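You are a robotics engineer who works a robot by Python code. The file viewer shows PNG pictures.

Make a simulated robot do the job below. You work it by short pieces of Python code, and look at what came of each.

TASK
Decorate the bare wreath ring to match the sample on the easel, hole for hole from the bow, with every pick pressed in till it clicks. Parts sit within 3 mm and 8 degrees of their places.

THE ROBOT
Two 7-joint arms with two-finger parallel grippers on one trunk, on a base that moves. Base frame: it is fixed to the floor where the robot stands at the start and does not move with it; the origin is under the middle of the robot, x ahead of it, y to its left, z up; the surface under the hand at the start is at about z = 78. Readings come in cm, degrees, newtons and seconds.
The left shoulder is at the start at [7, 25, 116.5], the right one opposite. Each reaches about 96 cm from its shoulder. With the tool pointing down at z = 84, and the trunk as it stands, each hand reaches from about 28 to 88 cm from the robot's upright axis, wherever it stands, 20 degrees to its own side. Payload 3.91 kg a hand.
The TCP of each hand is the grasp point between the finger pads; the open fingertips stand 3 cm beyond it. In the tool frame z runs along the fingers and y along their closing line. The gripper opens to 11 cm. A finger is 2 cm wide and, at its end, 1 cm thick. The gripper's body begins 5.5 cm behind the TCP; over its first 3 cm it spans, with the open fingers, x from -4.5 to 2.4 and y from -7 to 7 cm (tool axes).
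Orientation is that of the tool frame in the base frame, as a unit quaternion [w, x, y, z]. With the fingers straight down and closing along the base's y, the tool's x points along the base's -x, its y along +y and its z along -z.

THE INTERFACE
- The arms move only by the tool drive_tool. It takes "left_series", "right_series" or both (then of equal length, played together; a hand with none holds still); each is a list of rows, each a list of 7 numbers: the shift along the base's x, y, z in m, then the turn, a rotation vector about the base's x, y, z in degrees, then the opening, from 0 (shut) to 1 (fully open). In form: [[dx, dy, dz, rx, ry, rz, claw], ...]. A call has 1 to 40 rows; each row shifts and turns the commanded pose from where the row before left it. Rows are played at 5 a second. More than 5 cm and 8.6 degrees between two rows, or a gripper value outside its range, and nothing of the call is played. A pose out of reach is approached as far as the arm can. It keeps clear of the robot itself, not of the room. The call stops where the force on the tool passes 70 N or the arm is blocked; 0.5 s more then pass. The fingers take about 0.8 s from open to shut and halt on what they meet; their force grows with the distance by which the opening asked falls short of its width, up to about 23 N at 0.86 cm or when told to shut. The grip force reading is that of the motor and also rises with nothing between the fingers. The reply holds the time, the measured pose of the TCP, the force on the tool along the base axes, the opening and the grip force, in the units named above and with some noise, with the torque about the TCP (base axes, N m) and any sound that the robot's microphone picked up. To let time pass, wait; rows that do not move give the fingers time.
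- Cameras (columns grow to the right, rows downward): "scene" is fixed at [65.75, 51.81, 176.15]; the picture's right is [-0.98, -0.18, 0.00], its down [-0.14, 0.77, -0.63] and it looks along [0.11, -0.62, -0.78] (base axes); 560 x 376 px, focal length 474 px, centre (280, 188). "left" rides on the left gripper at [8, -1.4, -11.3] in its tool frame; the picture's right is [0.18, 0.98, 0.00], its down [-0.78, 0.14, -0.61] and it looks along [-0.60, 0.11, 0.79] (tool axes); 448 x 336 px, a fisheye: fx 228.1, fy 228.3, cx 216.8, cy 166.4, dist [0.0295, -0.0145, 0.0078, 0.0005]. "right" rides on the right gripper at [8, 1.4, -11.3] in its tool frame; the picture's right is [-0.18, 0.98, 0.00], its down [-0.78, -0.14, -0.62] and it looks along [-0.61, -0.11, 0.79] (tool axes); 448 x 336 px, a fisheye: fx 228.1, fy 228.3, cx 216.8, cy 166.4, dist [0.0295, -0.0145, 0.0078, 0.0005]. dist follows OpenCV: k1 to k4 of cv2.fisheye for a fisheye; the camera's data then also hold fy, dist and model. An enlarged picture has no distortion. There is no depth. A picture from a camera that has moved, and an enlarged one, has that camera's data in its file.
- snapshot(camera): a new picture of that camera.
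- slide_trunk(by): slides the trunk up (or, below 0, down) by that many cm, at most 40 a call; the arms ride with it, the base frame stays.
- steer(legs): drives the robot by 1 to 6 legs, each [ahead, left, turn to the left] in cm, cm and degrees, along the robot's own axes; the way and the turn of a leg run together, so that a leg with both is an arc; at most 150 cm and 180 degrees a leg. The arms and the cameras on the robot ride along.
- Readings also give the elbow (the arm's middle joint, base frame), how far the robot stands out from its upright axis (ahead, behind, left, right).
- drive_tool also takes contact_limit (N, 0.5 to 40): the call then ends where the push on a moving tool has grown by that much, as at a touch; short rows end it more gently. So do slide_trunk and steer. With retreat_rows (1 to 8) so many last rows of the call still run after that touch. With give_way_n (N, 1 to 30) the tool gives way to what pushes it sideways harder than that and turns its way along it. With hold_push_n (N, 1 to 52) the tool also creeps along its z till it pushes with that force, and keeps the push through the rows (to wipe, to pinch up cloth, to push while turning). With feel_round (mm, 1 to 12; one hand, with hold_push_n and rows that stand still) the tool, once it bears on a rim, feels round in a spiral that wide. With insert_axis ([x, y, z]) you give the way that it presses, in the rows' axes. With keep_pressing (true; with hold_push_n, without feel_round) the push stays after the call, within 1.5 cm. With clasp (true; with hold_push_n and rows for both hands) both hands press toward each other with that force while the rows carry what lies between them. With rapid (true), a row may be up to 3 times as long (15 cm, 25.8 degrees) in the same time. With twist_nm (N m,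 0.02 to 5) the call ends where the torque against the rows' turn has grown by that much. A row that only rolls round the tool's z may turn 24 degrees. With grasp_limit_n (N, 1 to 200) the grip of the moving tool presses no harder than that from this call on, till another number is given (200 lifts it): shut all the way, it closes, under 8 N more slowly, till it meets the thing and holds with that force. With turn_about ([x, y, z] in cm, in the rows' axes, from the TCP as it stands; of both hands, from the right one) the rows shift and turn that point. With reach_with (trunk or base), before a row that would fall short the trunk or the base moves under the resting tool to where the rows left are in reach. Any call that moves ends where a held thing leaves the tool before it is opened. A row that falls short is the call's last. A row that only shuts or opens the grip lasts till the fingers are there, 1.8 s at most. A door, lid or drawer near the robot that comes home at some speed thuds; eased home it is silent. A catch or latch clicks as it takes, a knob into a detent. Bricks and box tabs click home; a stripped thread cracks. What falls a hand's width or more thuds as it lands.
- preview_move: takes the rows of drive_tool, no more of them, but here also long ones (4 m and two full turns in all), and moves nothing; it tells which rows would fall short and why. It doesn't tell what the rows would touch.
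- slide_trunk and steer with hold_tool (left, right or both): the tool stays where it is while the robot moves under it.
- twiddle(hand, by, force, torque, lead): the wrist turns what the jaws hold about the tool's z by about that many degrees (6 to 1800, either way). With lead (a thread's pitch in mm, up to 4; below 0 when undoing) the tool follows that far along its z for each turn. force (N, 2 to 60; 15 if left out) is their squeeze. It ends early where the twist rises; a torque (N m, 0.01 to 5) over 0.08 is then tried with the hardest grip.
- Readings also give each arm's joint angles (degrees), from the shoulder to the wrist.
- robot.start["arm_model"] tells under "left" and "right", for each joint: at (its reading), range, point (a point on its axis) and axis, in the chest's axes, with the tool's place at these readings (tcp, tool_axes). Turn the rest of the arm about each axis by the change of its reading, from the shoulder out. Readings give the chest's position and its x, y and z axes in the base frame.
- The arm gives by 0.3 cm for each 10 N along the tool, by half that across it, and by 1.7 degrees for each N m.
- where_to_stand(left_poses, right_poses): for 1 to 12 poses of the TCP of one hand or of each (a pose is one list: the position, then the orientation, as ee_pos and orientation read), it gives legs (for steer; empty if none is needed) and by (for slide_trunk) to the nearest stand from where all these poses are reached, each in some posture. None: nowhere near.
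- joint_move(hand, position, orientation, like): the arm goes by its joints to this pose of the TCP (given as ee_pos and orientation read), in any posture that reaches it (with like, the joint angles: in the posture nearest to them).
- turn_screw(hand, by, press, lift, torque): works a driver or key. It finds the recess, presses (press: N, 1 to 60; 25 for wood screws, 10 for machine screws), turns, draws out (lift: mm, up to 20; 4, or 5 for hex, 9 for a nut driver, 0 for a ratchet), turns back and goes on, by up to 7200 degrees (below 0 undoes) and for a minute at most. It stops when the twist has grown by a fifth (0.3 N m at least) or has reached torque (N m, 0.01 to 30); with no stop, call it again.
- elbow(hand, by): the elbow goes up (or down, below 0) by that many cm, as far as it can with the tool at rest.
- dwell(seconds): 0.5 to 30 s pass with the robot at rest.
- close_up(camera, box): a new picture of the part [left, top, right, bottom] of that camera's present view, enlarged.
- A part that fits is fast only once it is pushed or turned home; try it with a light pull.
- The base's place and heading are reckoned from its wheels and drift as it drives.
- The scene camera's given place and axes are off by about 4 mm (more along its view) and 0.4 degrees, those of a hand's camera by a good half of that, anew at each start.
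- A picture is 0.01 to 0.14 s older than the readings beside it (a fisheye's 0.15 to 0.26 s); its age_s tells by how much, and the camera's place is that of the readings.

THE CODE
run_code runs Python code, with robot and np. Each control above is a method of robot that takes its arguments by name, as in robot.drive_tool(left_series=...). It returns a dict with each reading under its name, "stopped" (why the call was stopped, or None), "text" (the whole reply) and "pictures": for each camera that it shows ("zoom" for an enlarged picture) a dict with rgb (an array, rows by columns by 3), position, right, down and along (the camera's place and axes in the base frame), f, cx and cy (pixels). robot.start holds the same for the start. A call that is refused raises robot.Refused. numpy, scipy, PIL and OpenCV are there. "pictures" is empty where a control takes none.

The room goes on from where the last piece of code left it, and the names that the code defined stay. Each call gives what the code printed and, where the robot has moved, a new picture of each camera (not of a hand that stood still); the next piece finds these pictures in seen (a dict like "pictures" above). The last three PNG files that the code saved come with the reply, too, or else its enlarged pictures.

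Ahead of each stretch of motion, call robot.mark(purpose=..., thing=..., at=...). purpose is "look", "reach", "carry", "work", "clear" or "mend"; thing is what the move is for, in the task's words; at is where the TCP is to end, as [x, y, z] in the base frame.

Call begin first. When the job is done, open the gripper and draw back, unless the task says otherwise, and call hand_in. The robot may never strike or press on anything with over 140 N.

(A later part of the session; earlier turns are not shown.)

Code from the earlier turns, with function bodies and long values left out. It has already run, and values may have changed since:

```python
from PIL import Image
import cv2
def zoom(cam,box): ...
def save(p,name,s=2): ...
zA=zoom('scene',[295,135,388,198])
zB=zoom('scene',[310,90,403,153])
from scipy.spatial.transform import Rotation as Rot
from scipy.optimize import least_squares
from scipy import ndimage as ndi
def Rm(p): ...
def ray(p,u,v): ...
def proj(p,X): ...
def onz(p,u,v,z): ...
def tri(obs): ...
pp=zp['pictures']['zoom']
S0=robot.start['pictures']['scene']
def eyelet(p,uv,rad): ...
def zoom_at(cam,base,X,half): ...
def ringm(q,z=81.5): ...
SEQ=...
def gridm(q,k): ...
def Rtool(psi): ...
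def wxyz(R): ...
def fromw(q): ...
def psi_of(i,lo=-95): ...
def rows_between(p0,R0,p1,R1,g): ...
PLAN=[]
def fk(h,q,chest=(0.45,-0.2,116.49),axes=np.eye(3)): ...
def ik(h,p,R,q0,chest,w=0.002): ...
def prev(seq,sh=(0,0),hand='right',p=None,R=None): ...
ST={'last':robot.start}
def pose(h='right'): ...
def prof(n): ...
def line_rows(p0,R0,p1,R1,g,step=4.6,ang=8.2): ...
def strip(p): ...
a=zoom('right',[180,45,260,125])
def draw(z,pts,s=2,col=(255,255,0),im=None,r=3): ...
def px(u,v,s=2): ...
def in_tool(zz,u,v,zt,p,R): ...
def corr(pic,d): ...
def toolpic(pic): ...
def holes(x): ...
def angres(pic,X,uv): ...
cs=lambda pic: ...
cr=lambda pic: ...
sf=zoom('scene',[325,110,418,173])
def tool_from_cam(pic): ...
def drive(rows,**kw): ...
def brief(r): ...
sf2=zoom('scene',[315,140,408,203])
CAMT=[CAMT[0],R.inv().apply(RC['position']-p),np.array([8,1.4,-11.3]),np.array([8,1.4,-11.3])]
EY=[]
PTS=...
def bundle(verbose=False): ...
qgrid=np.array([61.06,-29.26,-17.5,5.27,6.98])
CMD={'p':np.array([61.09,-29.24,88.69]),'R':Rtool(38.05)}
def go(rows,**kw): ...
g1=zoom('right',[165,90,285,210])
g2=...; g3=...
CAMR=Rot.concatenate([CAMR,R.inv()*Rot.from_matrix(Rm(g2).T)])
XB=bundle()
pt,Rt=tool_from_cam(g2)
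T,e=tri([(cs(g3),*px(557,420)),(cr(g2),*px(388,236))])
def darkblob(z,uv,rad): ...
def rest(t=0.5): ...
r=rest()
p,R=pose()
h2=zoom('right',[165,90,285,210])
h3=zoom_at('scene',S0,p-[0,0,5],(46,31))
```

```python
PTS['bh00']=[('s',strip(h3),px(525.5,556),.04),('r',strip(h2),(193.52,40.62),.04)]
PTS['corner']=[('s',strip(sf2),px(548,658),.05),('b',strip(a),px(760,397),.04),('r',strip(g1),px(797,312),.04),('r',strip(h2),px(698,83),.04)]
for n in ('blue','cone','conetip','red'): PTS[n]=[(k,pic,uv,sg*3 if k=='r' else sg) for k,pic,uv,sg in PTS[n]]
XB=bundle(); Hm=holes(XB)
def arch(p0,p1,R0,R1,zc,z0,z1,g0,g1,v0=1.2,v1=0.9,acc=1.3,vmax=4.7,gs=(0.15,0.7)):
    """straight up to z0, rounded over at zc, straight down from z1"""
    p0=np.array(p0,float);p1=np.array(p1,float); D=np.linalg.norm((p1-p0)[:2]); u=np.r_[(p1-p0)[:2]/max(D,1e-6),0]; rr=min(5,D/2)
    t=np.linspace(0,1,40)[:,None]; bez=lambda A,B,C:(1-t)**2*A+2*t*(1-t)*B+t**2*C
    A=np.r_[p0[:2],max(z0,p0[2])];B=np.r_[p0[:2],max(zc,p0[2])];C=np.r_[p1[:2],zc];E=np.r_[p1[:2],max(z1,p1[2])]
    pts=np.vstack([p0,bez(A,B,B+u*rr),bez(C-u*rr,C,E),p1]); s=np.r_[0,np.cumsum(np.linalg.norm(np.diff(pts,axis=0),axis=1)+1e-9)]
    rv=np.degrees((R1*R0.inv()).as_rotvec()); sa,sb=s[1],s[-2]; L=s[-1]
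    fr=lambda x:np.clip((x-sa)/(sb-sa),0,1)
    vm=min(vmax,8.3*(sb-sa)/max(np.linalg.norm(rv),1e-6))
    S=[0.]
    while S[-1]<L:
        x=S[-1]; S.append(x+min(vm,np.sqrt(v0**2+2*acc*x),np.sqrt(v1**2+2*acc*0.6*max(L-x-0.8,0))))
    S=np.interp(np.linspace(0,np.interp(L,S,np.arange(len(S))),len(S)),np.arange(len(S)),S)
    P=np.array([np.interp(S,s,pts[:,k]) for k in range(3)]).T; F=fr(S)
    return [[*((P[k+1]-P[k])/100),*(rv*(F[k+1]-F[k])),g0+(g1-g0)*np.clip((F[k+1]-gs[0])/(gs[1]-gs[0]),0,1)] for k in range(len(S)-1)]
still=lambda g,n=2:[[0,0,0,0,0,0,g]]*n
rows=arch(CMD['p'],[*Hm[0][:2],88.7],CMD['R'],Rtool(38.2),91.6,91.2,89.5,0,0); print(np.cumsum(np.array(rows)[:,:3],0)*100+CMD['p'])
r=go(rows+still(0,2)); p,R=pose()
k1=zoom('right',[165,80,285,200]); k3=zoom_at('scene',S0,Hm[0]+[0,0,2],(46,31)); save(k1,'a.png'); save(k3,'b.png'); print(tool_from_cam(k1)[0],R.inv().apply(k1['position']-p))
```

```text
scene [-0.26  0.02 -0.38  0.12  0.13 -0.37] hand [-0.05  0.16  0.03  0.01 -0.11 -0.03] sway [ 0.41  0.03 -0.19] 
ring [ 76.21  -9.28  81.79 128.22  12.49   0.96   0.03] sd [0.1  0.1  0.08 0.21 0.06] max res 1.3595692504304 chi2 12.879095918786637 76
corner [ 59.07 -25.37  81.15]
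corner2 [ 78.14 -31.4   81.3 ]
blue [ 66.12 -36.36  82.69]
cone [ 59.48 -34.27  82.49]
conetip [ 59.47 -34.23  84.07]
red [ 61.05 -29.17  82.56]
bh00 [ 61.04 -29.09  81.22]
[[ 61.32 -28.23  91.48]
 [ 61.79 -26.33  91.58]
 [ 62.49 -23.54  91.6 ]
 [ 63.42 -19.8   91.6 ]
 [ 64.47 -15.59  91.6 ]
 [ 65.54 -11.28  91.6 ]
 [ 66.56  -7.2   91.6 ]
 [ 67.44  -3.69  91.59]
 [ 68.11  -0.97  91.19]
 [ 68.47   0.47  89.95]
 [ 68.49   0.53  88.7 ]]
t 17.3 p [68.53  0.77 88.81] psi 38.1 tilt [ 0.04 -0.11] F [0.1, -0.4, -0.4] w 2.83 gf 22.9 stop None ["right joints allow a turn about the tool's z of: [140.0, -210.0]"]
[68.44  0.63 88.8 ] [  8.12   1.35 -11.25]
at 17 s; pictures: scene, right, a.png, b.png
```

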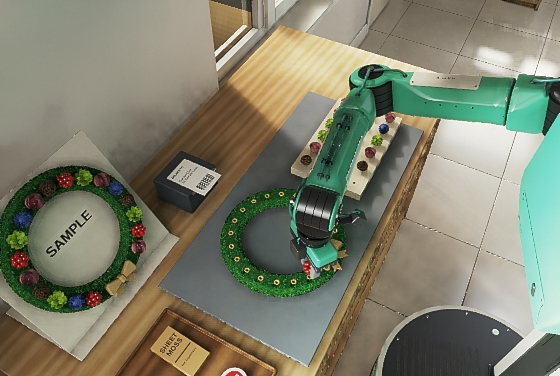

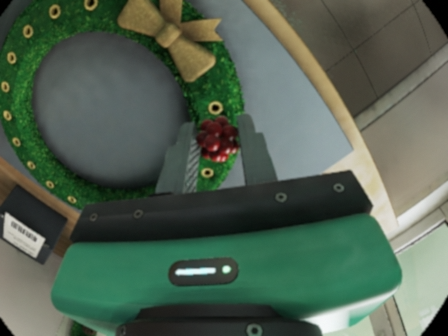

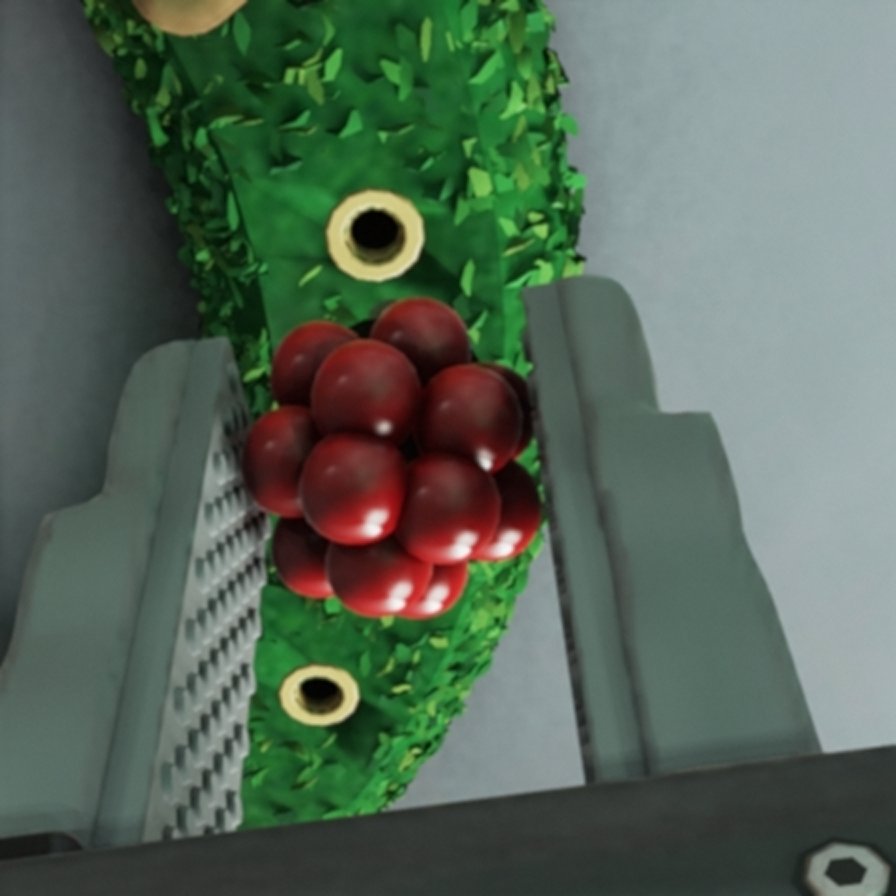

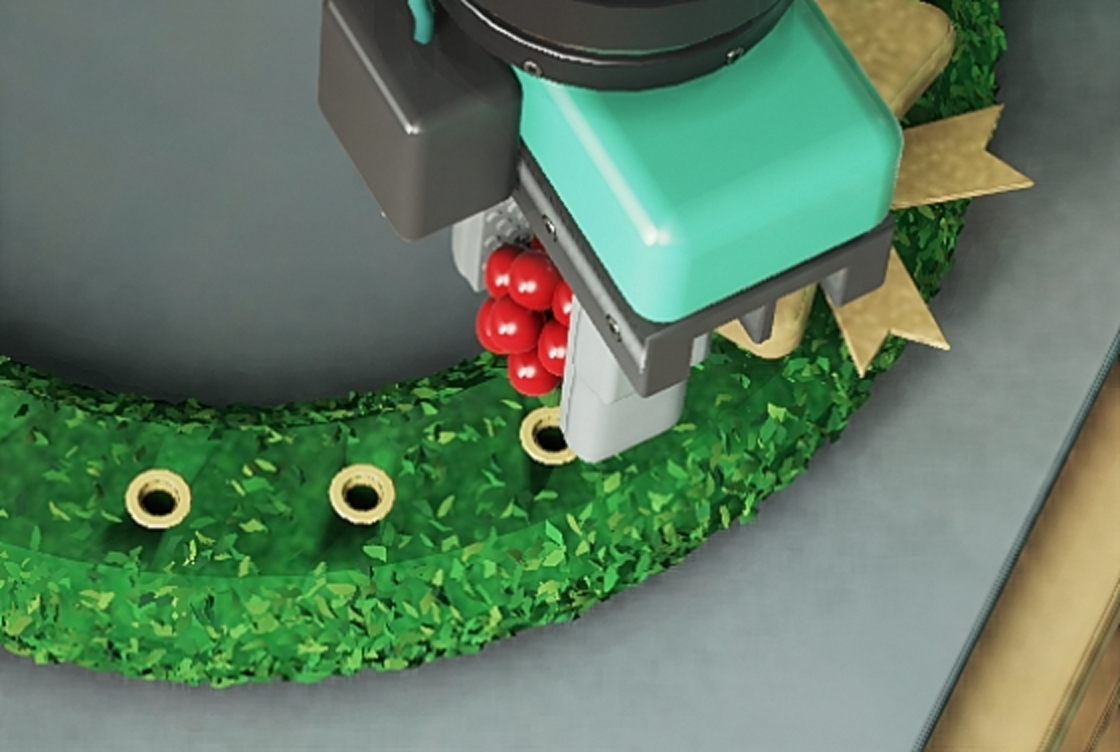

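```python
def collect(skip=(),only=None,add=True,verbose=True):
    base=robot.snapshot(camera='right')['pictures']['right']; out={}
    for i in (range(18) if only is None else only):
        if i in skip: continue
        if (Rm(base)@(Hm[i]-base['position']))[2]<3: continue
        u,v=proj(cr(base),Hm[i])
        if not(14<u<434 and 14<v<(200-0.1*(u-70) if u>60 else 230)): continue
        hw=int(min(28,u-1,v-1,447-u))
        z=zoom('right',[int(u)-hw,int(v)-hw,int(u)+hw,int(v)+hw]); zc=cr(z)
        rim=np.array([proj(zc,Hm[i]+0.6*np.array([np.cos(t),np.sin(t),0])) for t in np.linspace(0,6.28,36)],np.float32)
        M=cv2.moments(cv2.convexHull(rim)); c0=np.array([M['m10'],M['m01']])/M['m00']; e0=cv2.fitEllipse(rim)[1]
        res=eyelet(z,c0,max(e0)*0.85)
        if res is None: continue
        c_,e_=res
        if abs(e_[0]/e0[0]-1)>0.12 or abs(e_[1]/e0[1]-1)>0.12: continue
        uv=c_-c0+proj(zc,Hm[i]); X=onz(zc,*uv,Hm[i][2])
        if np.linalg.norm(X-Hm[i])>0.7: continue
        out[i]=X
        if add: EY.append((strip(z),i,uv))
    if verbose: print({i:(X-Hm[i])[:2].round(2).tolist() for i,X in out.items()})
    return out
o=collect(); XB=bundle(); Hm=holes(XB); o=collect(add=False)
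pt,Rt=tool_from_cam(k1); print('hole in tool',Rt.inv().apply(o[0]-pt),Hm[0],pt)
pt2,Rt2=tool_from_cam(h2); T,e=tri([(cs(h3),*px(557,420)),(cr(h2),*px(388,236))]); print('tip',e,Rt2.inv().apply(T-pt2))
pt1,Rt1=tool_from_cam(g1); print('block hole in tool at grasp',Rt1.inv().apply(tri([(cs(h3),*px(525.5,556)),(cr(h2),193.52,40.62)])[0]-pt1))
Image.fromarray(draw(cs(k3),[pt+Rt.apply([0,0,zt]) for zt in (5,5.5,6,6.5,7)],r=2)).save('a.png')
```

```text
{0: [0.03, -0.08], 2: [-0.02, -0.09], 9: [-0.09, 0.05], 10: [-0.07, 0.05], 11: [-0.04, 0.06], 15: [0.05, 0.01]}
scene [-0.32 -0.03 -0.13  0.11  0.17 -0.32] hand [-0.01  0.15 -0.01 -0.04 -0.25  0.04] sway [ 0.42  0.05 -0.28] 
ring [ 76.22  -9.34  81.78 128.15  12.46   0.96   0.04] sd [0.04 0.03 0.07 0.07 0.03] max res 1.3925188250259133 chi2 14.7564305954702 88
corner [ 59.08 -25.37  81.16]
corner2 [ 78.12 -31.44  81.29]
blue [ 66.1  -36.37  82.67]
cone [ 59.47 -34.27  82.48]
conetip [ 59.47 -34.24  84.04]
red [ 61.05 -29.17  82.56]
bh00 [ 61.05 -29.1   81.21]
{0: [0.01, -0.01], 2: [-0.01, -0.01], 8: [-0.02, 0.0], 9: [-0.01, 0.01], 10: [0.0, 0.0], 11: [-0.0, -0.0], 15: [0.0, 0.0]}
hole in tool [ 0.04 -0.19  7.02] [68.52  0.46 81.78] [68.44  0.63 88.8 ]
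tip [0.05, 0.05] [-0.18 -0.02  5.33]
block hole in tool at grasp [-0.26 -0.02  3.49]
at 17 s; pictures: a.png
```

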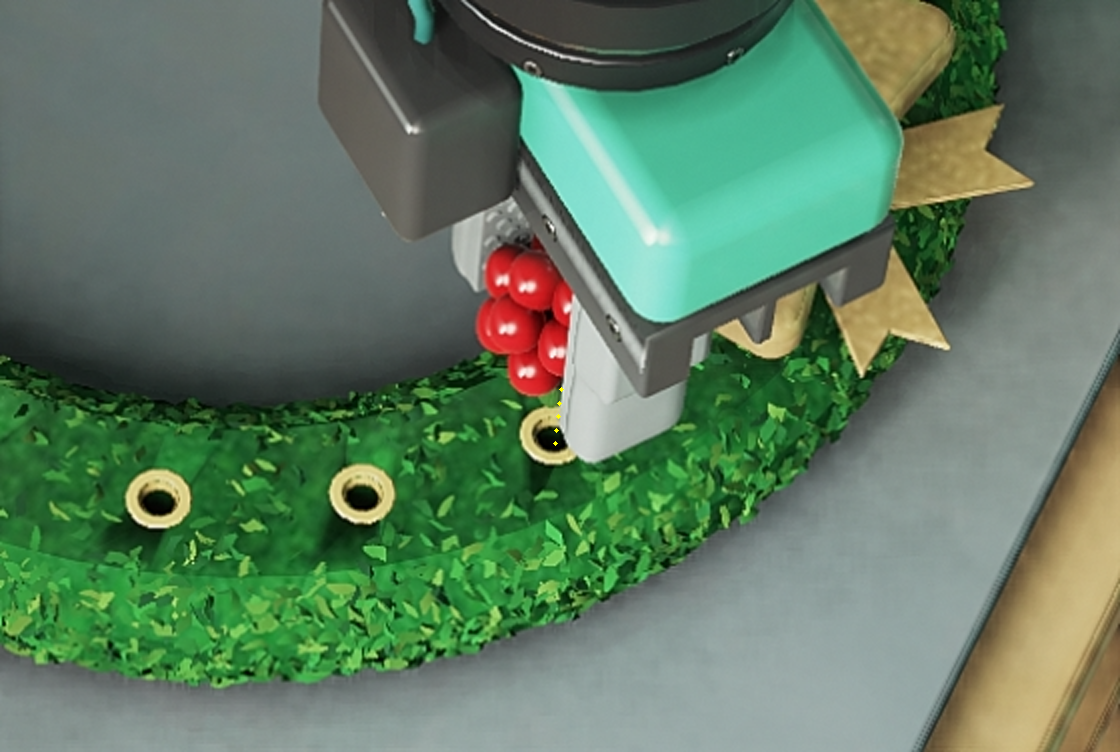

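```python
robot.mark(purpose='work',thing='red berry pick, pressed into hole 1',at=[68.4,0.4,85.3])
r=go([[-0.0007,-0.0023,-0.005,0,0,0,0],[0,0,-0.005,0,0,0,0],[0,0,-0.005,0,0,0,0],[0,0,-0.005,0,0,0,0],[0,0,-0.004,0,0,0,0],[0,0,-0.003,0,0,0,0],[0,0,-0.003,0,0,0,0],[0,0,-0.003,0,0,0,0],[0,0,-0.002,0,0,0,0]],contact_limit=6)
print(r['text'])
k2=zoom('right',[165,90,285,210]); save(k2,'a.png'); print(tool_from_cam(k2)[0],CMD['p'])
```

```text
t 19.4 p [68.38  0.45 85.23] psi 38.1 tilt [-0.18  0.18] F [-1.3, 1.5, 1.4] w 2.83 gf 23.1 stop None ["right joints allow a turn about the tool's z of: [140.0, -210.0]", 'heard: snap']
t: 19.4
left_ee_pos: [57.5, 40.24, 105.07]
left_orientation: [-0.001, -0.002, 1.0, 0.0]
left_contact_force: [0.2, -0.6, -1.2]
left_wrist_torque: [-0.01, 0.0, -0.02]
left_grip_width: 11.01
left_gripper_force: 0.0
left_joint angles: [84.7, 82.0, -70.9, 126.7, -82.3, 101.6, -134.7]
left_elbow: [30.36, 64.28, 116.83]
right_ee_pos: [68.38, 0.45, 85.23]
right_orientation: [-0.001, -0.326, 0.945, 0.002]
right_contact_force: [-1.3, 1.5, 1.4]
right_wrist_torque: [-0.02, 0.04, 0.0]
right_grip_width: 2.83
right_gripper_force: 23.1
right_joint angles: [72.2, 18.7, -86.7, 98.9, 73.0, -90.0, 41.7]
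right_elbow: [59.88, -35.72, 104.91]
right joints allow a turn about the tool's z of: [140.0, -210.0]
trunk travel left (down, up): [-60.1, 33.9]
robot x, y, heading: [16.17, -0.29, 0.2]
stands out: [57.9, 29.0, 72.1, 42.1]
chest position: [16.37, 0.17, 116.5]
chest axes: [[1.0, 0.0028, -0.0032], [-0.0028, 1.0, -0.0015], [0.0032, 0.0015, 1.0]]
heard: snap
[68.39  0.48 85.31] [68.42  0.3  85.2 ]
at 19 s; pictures: scene, right, a.png
```

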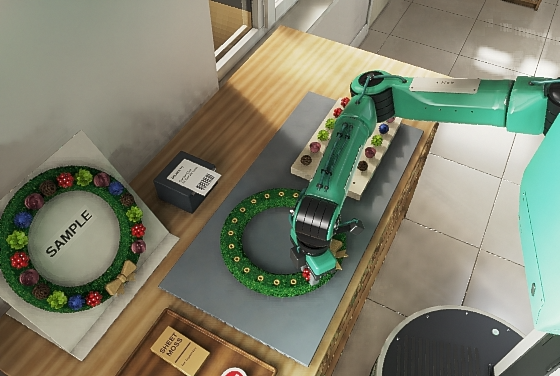

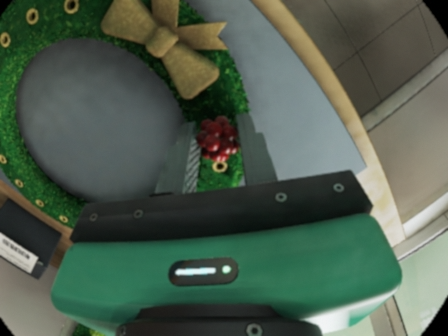

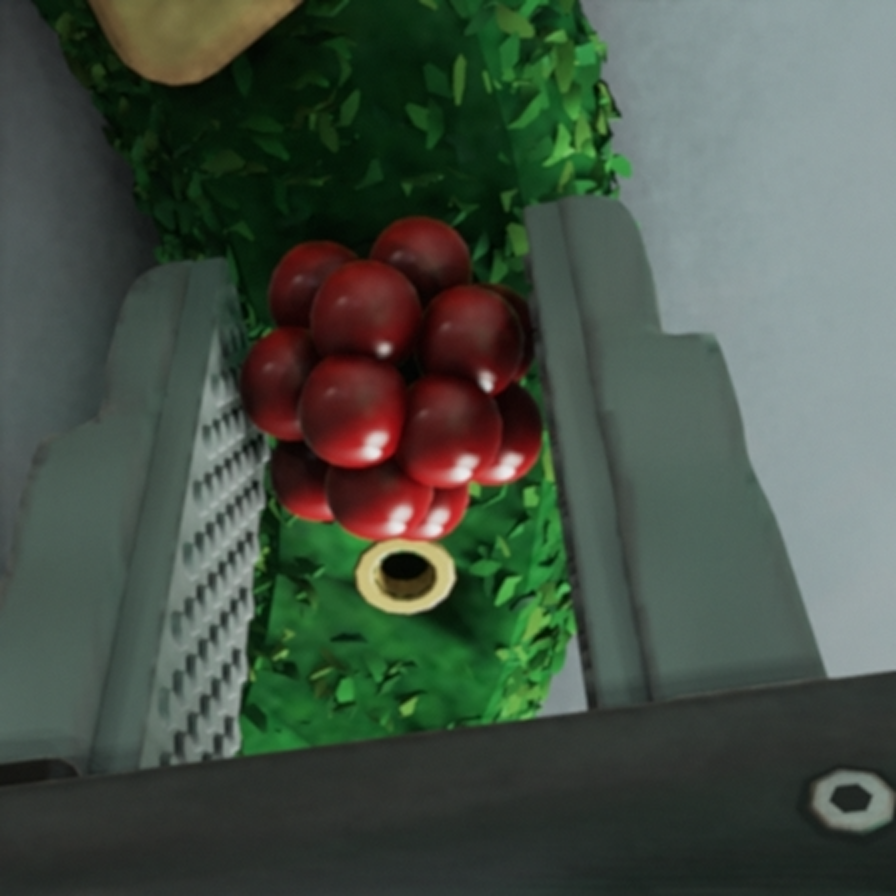

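```python
r=go([[0,0,-0.0015,0,0,0,0]]+still(0,2)); print(tool_from_cam(robot.snapshot(camera='right')['pictures']['right'])[0],CMD['p'],r.get('right_mean_force'),[k for k in r if 'mean' in k])
r=go([[0,0,0.003,0,0,0,0]]+still(0,3)); print(tool_from_cam(robot.snapshot(camera='right')['pictures']['right'])[0],CMD['p']); print(r['text'])
o=collect(add=False)
```

```text
t 20.1 p [68.38  0.45 85.23] psi 38.1 tilt [-0.15  0.07] F [-1.5, -2.8, 4.0] w 2.83 gf 23.3 stop None ["right joints allow a turn about the tool's z of: [140.0, -210.0]"]
[68.39  0.49 85.31] [68.42  0.3  85.05] None ['left_mean force', 'right_mean force']
t 21.0 p [68.51  0.62 85.22] psi 38.1 tilt [-0.18  0.18] F [0.1, -0.7, -1.9] w 2.83 gf 22.8 stop None ["right joints allow a turn about the tool's z of: [140.0, -210.0]"]
[68.41  0.48 85.38] [68.42  0.3  85.35]
t: 21.0
left_ee_pos: [57.51, 40.24, 105.08]
left_orientation: [-0.001, -0.002, 1.0, 0.0]
left_contact_force: [0.1, -0.3, 0.2]
left_mean force: [-0.38, 0.01, 0.13]
left_wrist_torque: [0.03, 0.01, 0.01]
left_grip_width: 11.01
left_gripper_force: 0.1
left_joint angles: [84.8, 82.0, -70.8, 126.7, -82.3, 101.6, -134.7]
left_elbow: [30.36, 64.28, 116.83]
right_ee_pos: [68.51, 0.62, 85.22]
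right_orientation: [-0.001, -0.326, 0.945, 0.002]
right_contact_force: [0.1, -0.7, -1.9]
right_mean force: [0.06, -0.41, -1.82]
right_wrist_torque: [0.11, 0.07, -0.02]
right_grip_width: 2.83
right_gripper_force: 22.8
right_joint angles: [72.2, 18.7, -86.6, 99.0, 73.0, -90.1, 41.8]
right_elbow: [59.84, -35.77, 104.78]
right joints allow a turn about the tool's z of: [140.0, -210.0]
trunk travel left (down, up): [-60.1, 33.9]
robot x, y, heading: [16.17, -0.29, 0.2]
stands out: [57.9, 29.0, 72.1, 42.0]
chest position: [16.4, 0.17, 116.5]
chest axes: [[1.0, 0.0028, -0.0035], [-0.0028, 1.0, -0.0014], [0.0035, 0.0014, 1.0]]
{9: [-0.02, 0.07], 10: [-0.01, 0.07], 16: [-0.02, 0.09]}
at 21 s; pictures: scene, 159_zoom.png, 160_zoom.png, 161_zoom.png
```

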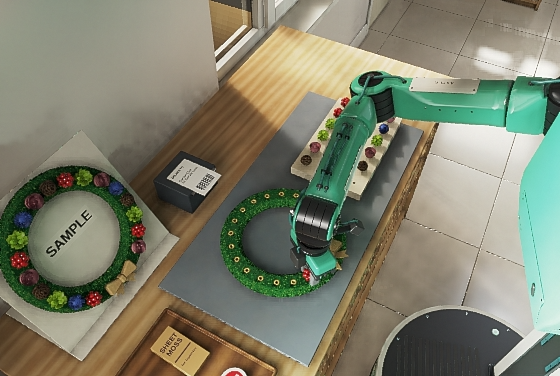

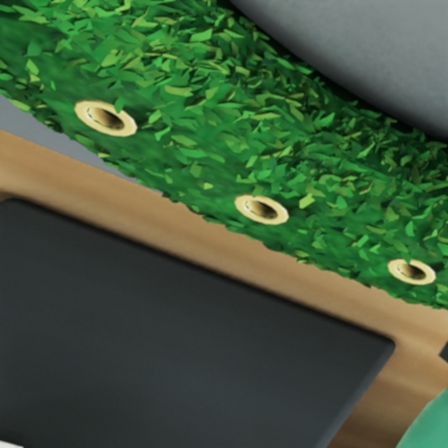

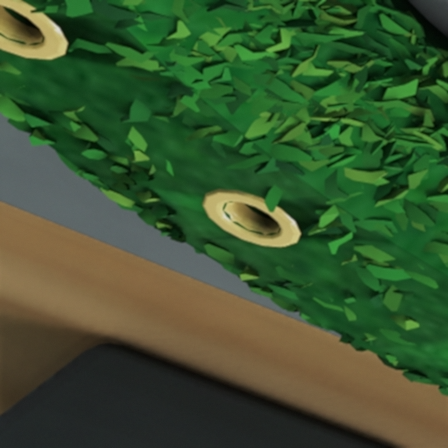

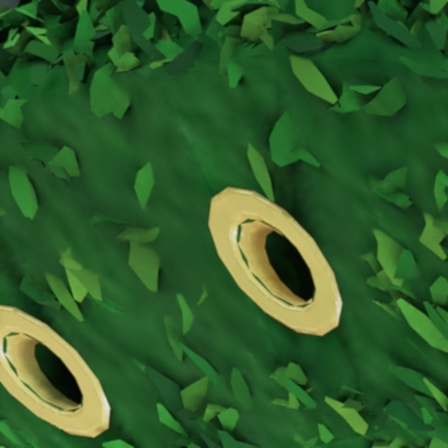

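```python
Bl={(1,1):onz(cs(zA),*px(524,253),82.65),(5,1):onz(cs(zB),*px(691,234),82.65),(4,0):onz(cs(zB),*px(885,461),82.65)}
Rd={(0,0):onz(cs(zA),*px(718,528),82.55),(2,1):onz(cs(zA),*px(613,107),82.55),(4,2):onz(cs(zB),*px(342,272),82.55),(5,2):onz(cs(zB),*px(427,146),82.55)}
Co={(0,2):onz(cs(zA),*px(138,300),82.5),(0,1):onz(cs(zA),*px(423,412),82.5),(1,0):onz(cs(zA),*px(809,368),82.5)}
allp={**Bl,**Rd,**Co}; ks=list(allp)
r_=least_squares(lambda q:np.concatenate([gridm(q,k)-allp[k][:2] for k in ks]),qgrid); print(r_.x); print(r_.fun.reshape(-1,2).T)
for uv in [(362,88),]: print(onz(cs(zB),*px(*uv),81.2))
print(onz(cs(sf),*px(926,102),81.2),onz(cs(sf2),*px(548,658),81.2),onz(cs(pp),111,256,81.2),onz(cs(h3),*px(525.5,556),81.2))
save(robot.snapshot(camera='scene')['pictures']['scene'],'a.png',1)
```

```text
[ 61.09 -29.23 -17.61   5.29   7.01]
[[ 0.06  0.01  0.02 -0.01 -0.02 -0.   -0.02  0.01 -0.01 -0.03]
 [-0.   -0.01  0.   -0.02  0.    0.01  0.   -0.    0.01  0.  ]]
[ 68.31 -62.21  81.2 ]
[ 49.38 -56.27  81.2 ] [ 59.12 -25.36  81.2 ] [ 78.14 -31.52  81.2 ] [ 61.06 -29.12  81.2 ]
at 21 s; pictures: a.png
```

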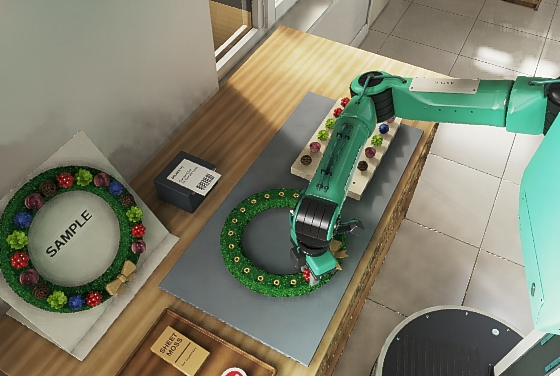

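```python
qgrid=np.array([61.06,-29.12,-17.61,5.29,7.0]); CMD['p']=CMD['p']+[-0.08,0.1,0.05]
NAME={'red':'red berry pick','blue':'blue thistle pick','green':'green succulent pick','cone':'pine cone pick','rose':'pink rose pick'}
G=3.9/11; ZG=84.8; HELD={}; DONE=[0]
def psi_of(i,lo=-90): return (XB[15]-360/21*i-90-lo)%180+lo
def campose(): return tool_from_cam(robot.snapshot(camera='right')['pictures']['right'])
def fetch(i,close=True):
    k=PLAN[i]; tgt=np.r_[gridm(qgrid,k),ZG]
    robot.mark(purpose='clear',thing=NAME[SEQ[i-1]],at=[float(x) for x in CMD['p']+[0,0,3]])
    r=go(still(G,1))
    assert r['stopped'] is None and r['right_grip_width']>3.5
    robot.mark(purpose='reach',thing=NAME[SEQ[i]],at=[float(x) for x in tgt])
    rows=arch(CMD['p'],tgt,CMD['R'],Rtool(psi_of(i)),90.8,88.1,88.0,G,G,v1=0.6)
    r=go(rows+still(G,1)); assert r['stopped'] is None
    pt,Rt=campose(); off=Rt.inv().apply(np.r_[tgt[:2],81.2]-pt); print('  rows',len(rows),'true-cmd',pt-CMD['p'],'pick in tool',off,'elbow',r['right_elbow'],'q',r['right_joint angles'])
    assert np.abs(off[:2]).max()<0.45 and abs(off[2]-3.6)<0.4 and np.linalg.norm(r['right_contact_force'])<4
    if close: grip(i)
def grip(i):
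    tgt=np.r_[gridm(qgrid,PLAN[i]),81.2]
    r=go(still(0,1)); z=zoom('right',[165,90,285,210]); pt,Rt=tool_from_cam(z)
    HELD.update(i=i,off=Rt.inv().apply(tgt-pt),pic=z,w=r['right_grip_width']); print('  held',HELD['off'])
    assert 2.3<r['right_grip_width']<3.4
fetch(1); save(HELD['pic'],'a.png'); save(zoom('scene',[205,215,365,310]),'b.png')
```

```text
t 21.6 p [68.52  0.58 85.25] psi 38.1 tilt [-0.29  0.14] F [0.1, 0.5, -0.2] w 3.92 gf 0.1 stop None ["right joints allow a turn about the tool's z of: [140.0, -210.0]"]
t 24.8 p [ 66.27 -36.34  84.72] psi 21.2 tilt [-0.09 -0.13] F [1.4, -0.8, 0.2] w 3.92 gf 0.1 stop None ["right joints allow a turn about the tool's z of: [150.0, -190.0]"]
  rows 14 true-cmd [ 0.1   0.07 -0.05] pick in tool [ 0.12 -0.03  3.55] elbow [39.21, -61.05, 110.26] q [66.1, 67.1, -81.3, 112.2, 76.2, -81.1, 24.6]
t 25.4 p [ 66.27 -36.34  84.73] psi 21.2 tilt [-0.09 -0.13] F [-0.1, -0.1, -0.4] w 2.79 gf 23.2 stop None ["right joints allow a turn about the tool's z of: [150.0, -190.0]"]
  held [ 0.11 -0.03  3.56]
at 25 s; pictures: scene, right, a.png, b.png
```

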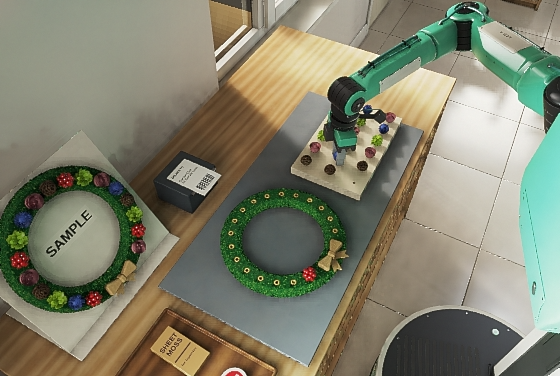

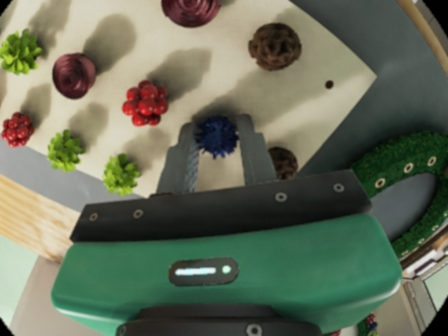

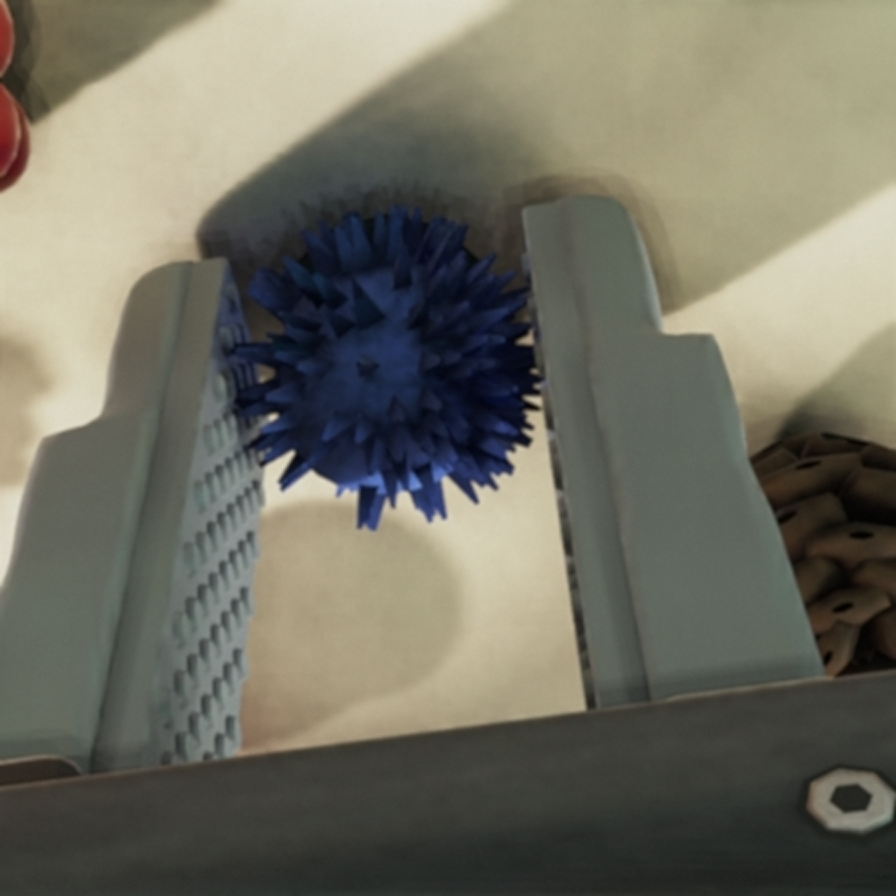

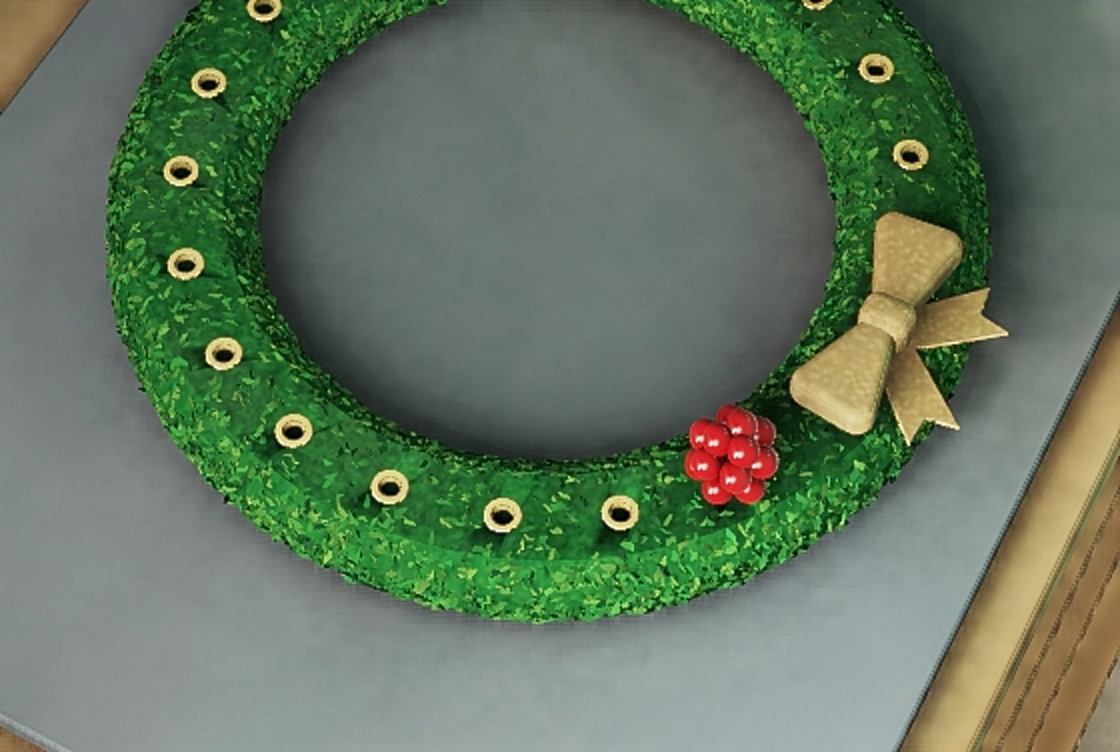

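```python
def ringcheck(update=True):
    global Hm
    obs={}
    for i in range(18):
        if i in DONE: continue
        z=zoom_at('scene',cs(S0),Hm[i],(46,31)); zc=cs(z); res=eyelet(z,proj(zc,Hm[i]),22)
        if res is None: continue
        sz=np.array(res[1])*np.linalg.norm(Hm[i]-z['position'])/z['f']
        if not(1.1<sz[1]<1.3 and 0.88<sz[0]<1.15): continue
        obs[i]=onz(zc,*res[0],Hm[i][2])
    if not obs: print('  no eyelet seen'); return
    d=np.array([(obs[i]-Hm[i])[:2] for i in obs]); print('  ring shift',d.mean(0),'max',np.abs(d).max().round(2),'n',len(obs))
    if update and len(obs)>=3 and np.abs(d).max()>0.06:
        def mv(q,P):
            c=XB[12:14]; M=Rot.from_euler('z',q[2],degrees=True).as_matrix()[:2,:2]; return (P[:,:2]-c)@M.T+c+q[:2]
        idx=list(obs); q=least_squares(lambda q:np.r_[(mv(q,Hm[idx])-np.array([obs[i][:2] for i in idx])).ravel(),0.02*q[2]],[0,0,0.]).x
        Hm=np.c_[mv(q,Hm),Hm[:,2]]; print('  ring moved by',q)
def carry(i):
    Rp=Rtool(psi_of(i)); o=HELD['off']; tgt=Hm[i]-Rp.apply([o[0],0,0])*[1,1,0]; tgt[2]=88.8
    robot.mark(purpose='carry',thing=NAME[SEQ[i]],at=[float(tgt[0]),float(tgt[1]),85.4])
    rows=arch(CMD['p'],tgt,CMD['R'],Rp,91.6,88.4,89.3,0,0,v0=0.9)
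    r=go(rows+still(0,2)); assert r['stopped'] is None and abs(r['right_grip_width']-HELD['w'])<0.15
    o_=collect(add=False,only=[j for j in range(18) if j not in DONE and (j==i or abs(j-i)<=2)])
    z=zoom('right',[165,80,285,200]); pt,Rt=tool_from_cam(z); HELD['hov']=z
    H=o_[i] if i in o_ else Hm[i]
    stem=pt+Rt.apply([o[0],0,5.0]); HELD['fix']=(H-stem)[:2]; HELD['drop']=pt[2]-(Hm[i][2]+o[2]+0.04)
    print('  rows',len(rows),'true-cmd',pt-CMD['p'],'fix',HELD['fix'],'drop',round(HELD['drop'],2),'elbow',r['right_elbow'],'q',r['right_joint angles'])
    assert np.abs(HELD['fix']).max()<0.6
ringcheck(); carry(1); save(HELD['hov'],'a.png')
```

```text
ring shift [-0.01  0.06] max 0.08 n 17
  ring moved by [-0.01  0.07 -0.06]
t 28.7 p [72.03  2.41 88.82] psi 21.2 tilt [ 0.04 -0.23] F [0.1, 0.7, -0.5] w 2.79 gf 23.2 stop None ["right joints allow a turn about the tool's z of: [130.0, -220.0]"]
{1: [-0.1, 0.18], 3: [-0.15, 0.17]}
  rows 14 true-cmd [ 0.1   0.1  -0.07] fix [-0.18  0.09] drop 3.35 elbow [60.86, -33.25, 107.21] q [75.6, 14.9, -84.3, 91.9, 76.0, -92.3, 55.2]
at 29 s; pictures: scene, right, a.png
```

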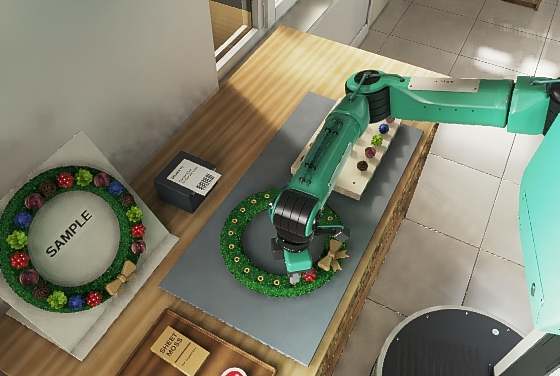

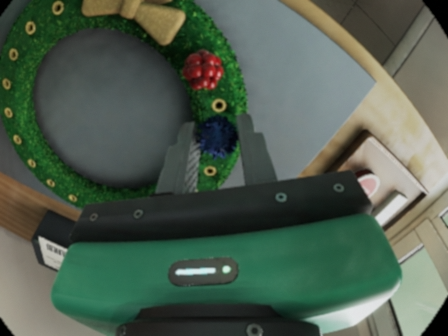

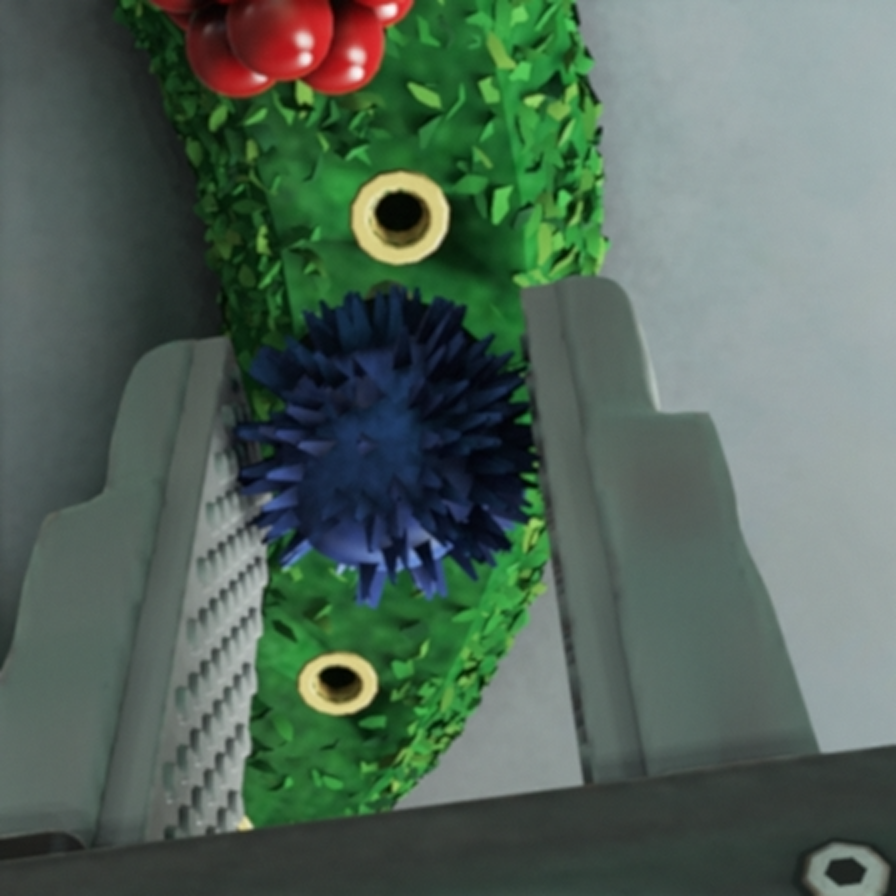

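```python
pt0,_=campose(); r=rest(); brief(r); pt,Rt=campose(); print(pt0,pt)
o_=collect(add=False); print(Rt.inv().apply(o_[1]-pt)); save(zoom_at('scene',S0,Hm[1]+[0,0,2],(46,31)),'a.png')
```

```text
t 29.2 p [72.03  2.4  88.83] psi 21.2 tilt [ 0.04 -0.23] F [0.4, -0.5, 0.0] w 2.79 gf 22.9 stop None []
[71.96  2.5  88.73] [71.97  2.49 88.74]
{1: [-0.07, 0.16], 3: [-0.13, 0.15], 9: [-0.17, 0.24], 10: [-0.14, 0.24], 11: [-0.13, 0.24], 12: [-0.1, 0.23], 16: [-0.06, 0.23]}
[0.22 0.15 6.96]
at 29 s; pictures: scene, a.png
```

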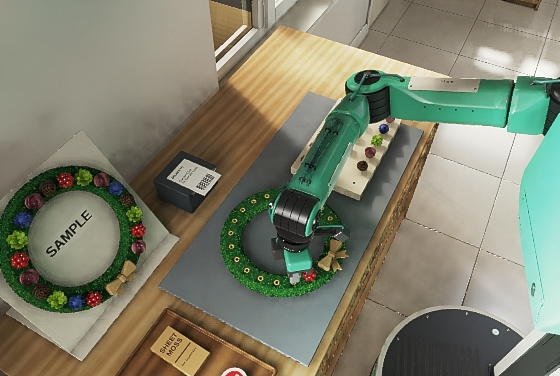

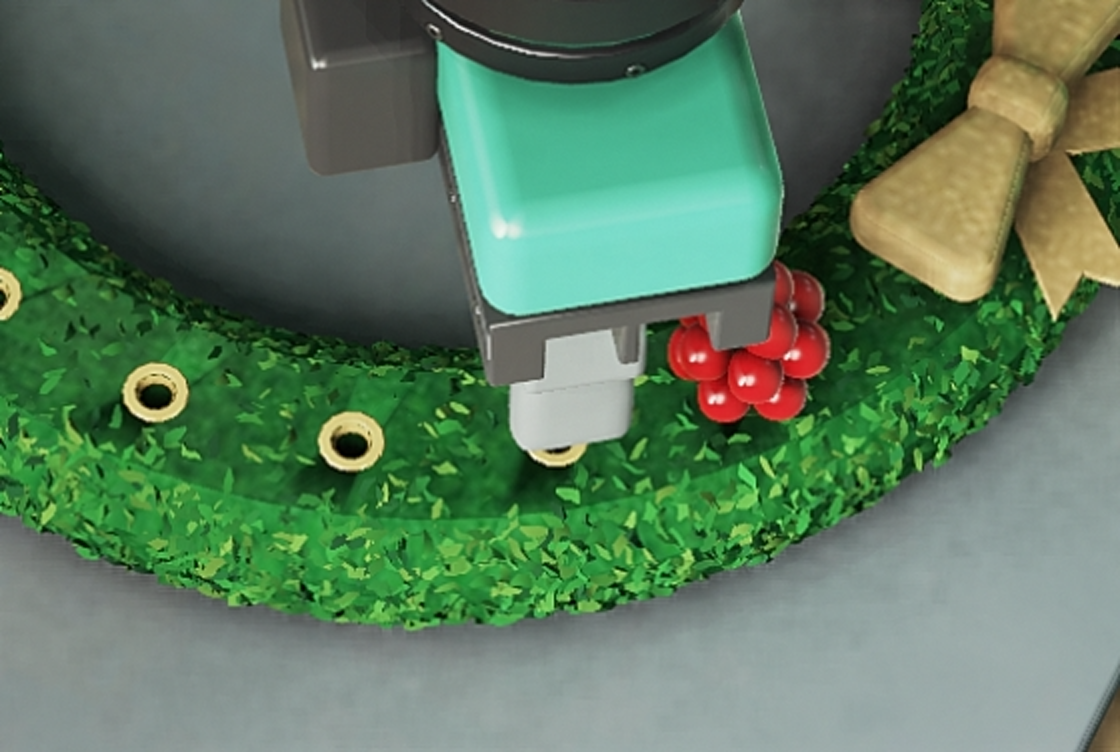

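```python
def press(i):
    fx,fy=HELD['fix']/100; D=HELD['drop']+0.27
    robot.mark(purpose='work',thing=NAME[SEQ[i]]+', pressed into its hole',at=[float(CMD['p'][0]+100*fx),float(CMD['p'][1]+100*fy),float(CMD['p'][2]-D)])
    w=np.array([0.42,0.46,0.46,0.46,0.46,0.45,0.4,0.3,0.2]); w=w/w.sum()*D/100
    rows=[[fx*(k<2)/2,fy*(k<2)/2,-w[k],0,0,0,0] for k in range(len(w))]
    r=go(rows,contact_limit=12); snap='snap' in r['text'] or 'click' in r['text']; Fz=r['right_contact_force'][2]
    assert r['stopped'] is None,'stopped'
    assert snap,'no snap'
    pull(i,Fz)
def pull(i,Fz):
    up=float(np.clip(Fz,2,10))*0.05+0.14
    r=go([[0,0,up/100,0,0,0,0]]+still(0,3)); F=r['right_mean force']; print('  pull',round(up,2),F)
    assert F[2]<-0.9,'no hold felt'
    DONE.append(i)
HELD['fix']=np.array([-0.19,0.09]); press(1)
```

```text
t 31.3 p [71.86  2.48 85.24] psi 21.2 tilt [-0.09 -0.13] F [0.3, -0.5, 2.2] w 2.79 gf 23.0 stop None ["right joints allow a turn about the tool's z of: [130.0, -220.0]", 'heard: snap']
t 32.2 p [71.94  2.63 85.35] psi 21.2 tilt [-0.09 -0.13] F [0.7, -0.1, -2.2] w 2.79 gf 23.3 stop None ["right joints allow a turn about the tool's z of: [130.0, -220.0]"]
  pull 0.25 [0.21, -0.61, -1.9]
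at 32 s; pictures: scene, right
```

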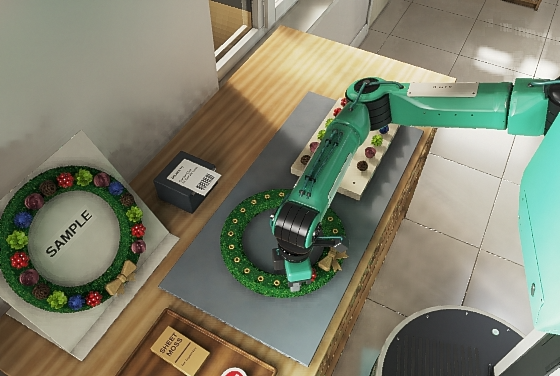

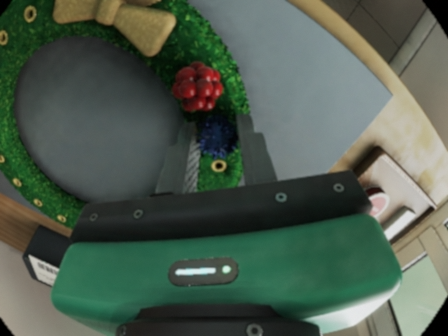

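```python
def grip(i):
    tgt=np.r_[gridm(qgrid,PLAN[i]),81.2]
    r=go(still(0,1)); z=zoom('right',[165,90,285,210]); pt,Rt=tool_from_cam(z); pt=(pt+np.array(r['right_ee_pos']))/2
    HELD.update(i=i,off=Rt.inv().apply(tgt-pt),pic=z,w=r['right_grip_width']); print('  held',HELD['off'])
    assert 2.3<r['right_grip_width']<3.4
def brief(r):
    p_,R_=np.array(r['right_ee_pos']),fromw(r['right_orientation']); zz=R_.apply([0,0,1]); yy=R_.apply([0,1,0])
    extra=[l for l in r['text'].split('\n') if not l.startswith(('left_','right_','t:','trunk','robot x','stands','chest','right joints allow'))]
    print('t',r['t'],'p',p_,'psi %.1f'%(np.degrees(np.arctan2(yy[1],yy[0]))-90),'tilt',np.degrees(zz[:2]),'F',r['right_contact_force'],'w',r['right_grip_width'],'stop',r['stopped'],extra)
def sheet(name,pics):
    Image.fromarray(np.hstack([q['rgb'] for q in pics])).save(name)
fetch(2); ringcheck(); sv=zoom('scene',[205,175,365,310]); carry(2); sheet('a.png',[HELD['pic'],HELD['hov']]); save(sv,'b.png',1)
```

```text
t 32.8 p [71.96  2.59 85.39] psi 21.2 tilt [-0.23 -0.04] F [0.0, 0.3, -0.3] w 3.88 stop None []
t 36.4 p [ 71.46 -43.45  84.64] psi 3.9 tilt [0. 0.] F [-0.1, 0.8, 0.0] w 3.88 stop None []
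  rows 16 true-cmd [-0.    0.07 -0.14] pick in tool [-0.01 -0.07  3.46] elbow [39.44, -61.18, 110.57] q [68.3, 67.4, -81.2, 99.2, 79.9, -80.2, 28.4]
t 37.0 p [ 71.47 -43.47  84.64] psi 3.9 tilt [0. 0.] F [-0.1, -0.5, -0.4] w 2.77 stop None []
  held [0.12 0.   3.45]
  ring shift [-0.05  0.11] max 0.11 n 16
  ring moved by [-0.05  0.11 -0.  ]
t 40.8 p [75.5   3.5  88.85] psi 3.9 tilt [ 0.   -0.11] F [0.2, -0.9, 0.1] w 2.77 stop None []
{2: [-0.06, 0.22], 4: [-0.02, 0.19]}
  rows 16 true-cmd [0.02 0.3  0.04] fix [-0.06 -0.06] drop 3.57 elbow [61.46, -31.25, 107.09] q [75.9, 11.8, -83.5, 84.0, 75.8, -92.0, 67.5]
at 41 s; pictures: scene, right, a.png, b.png
```

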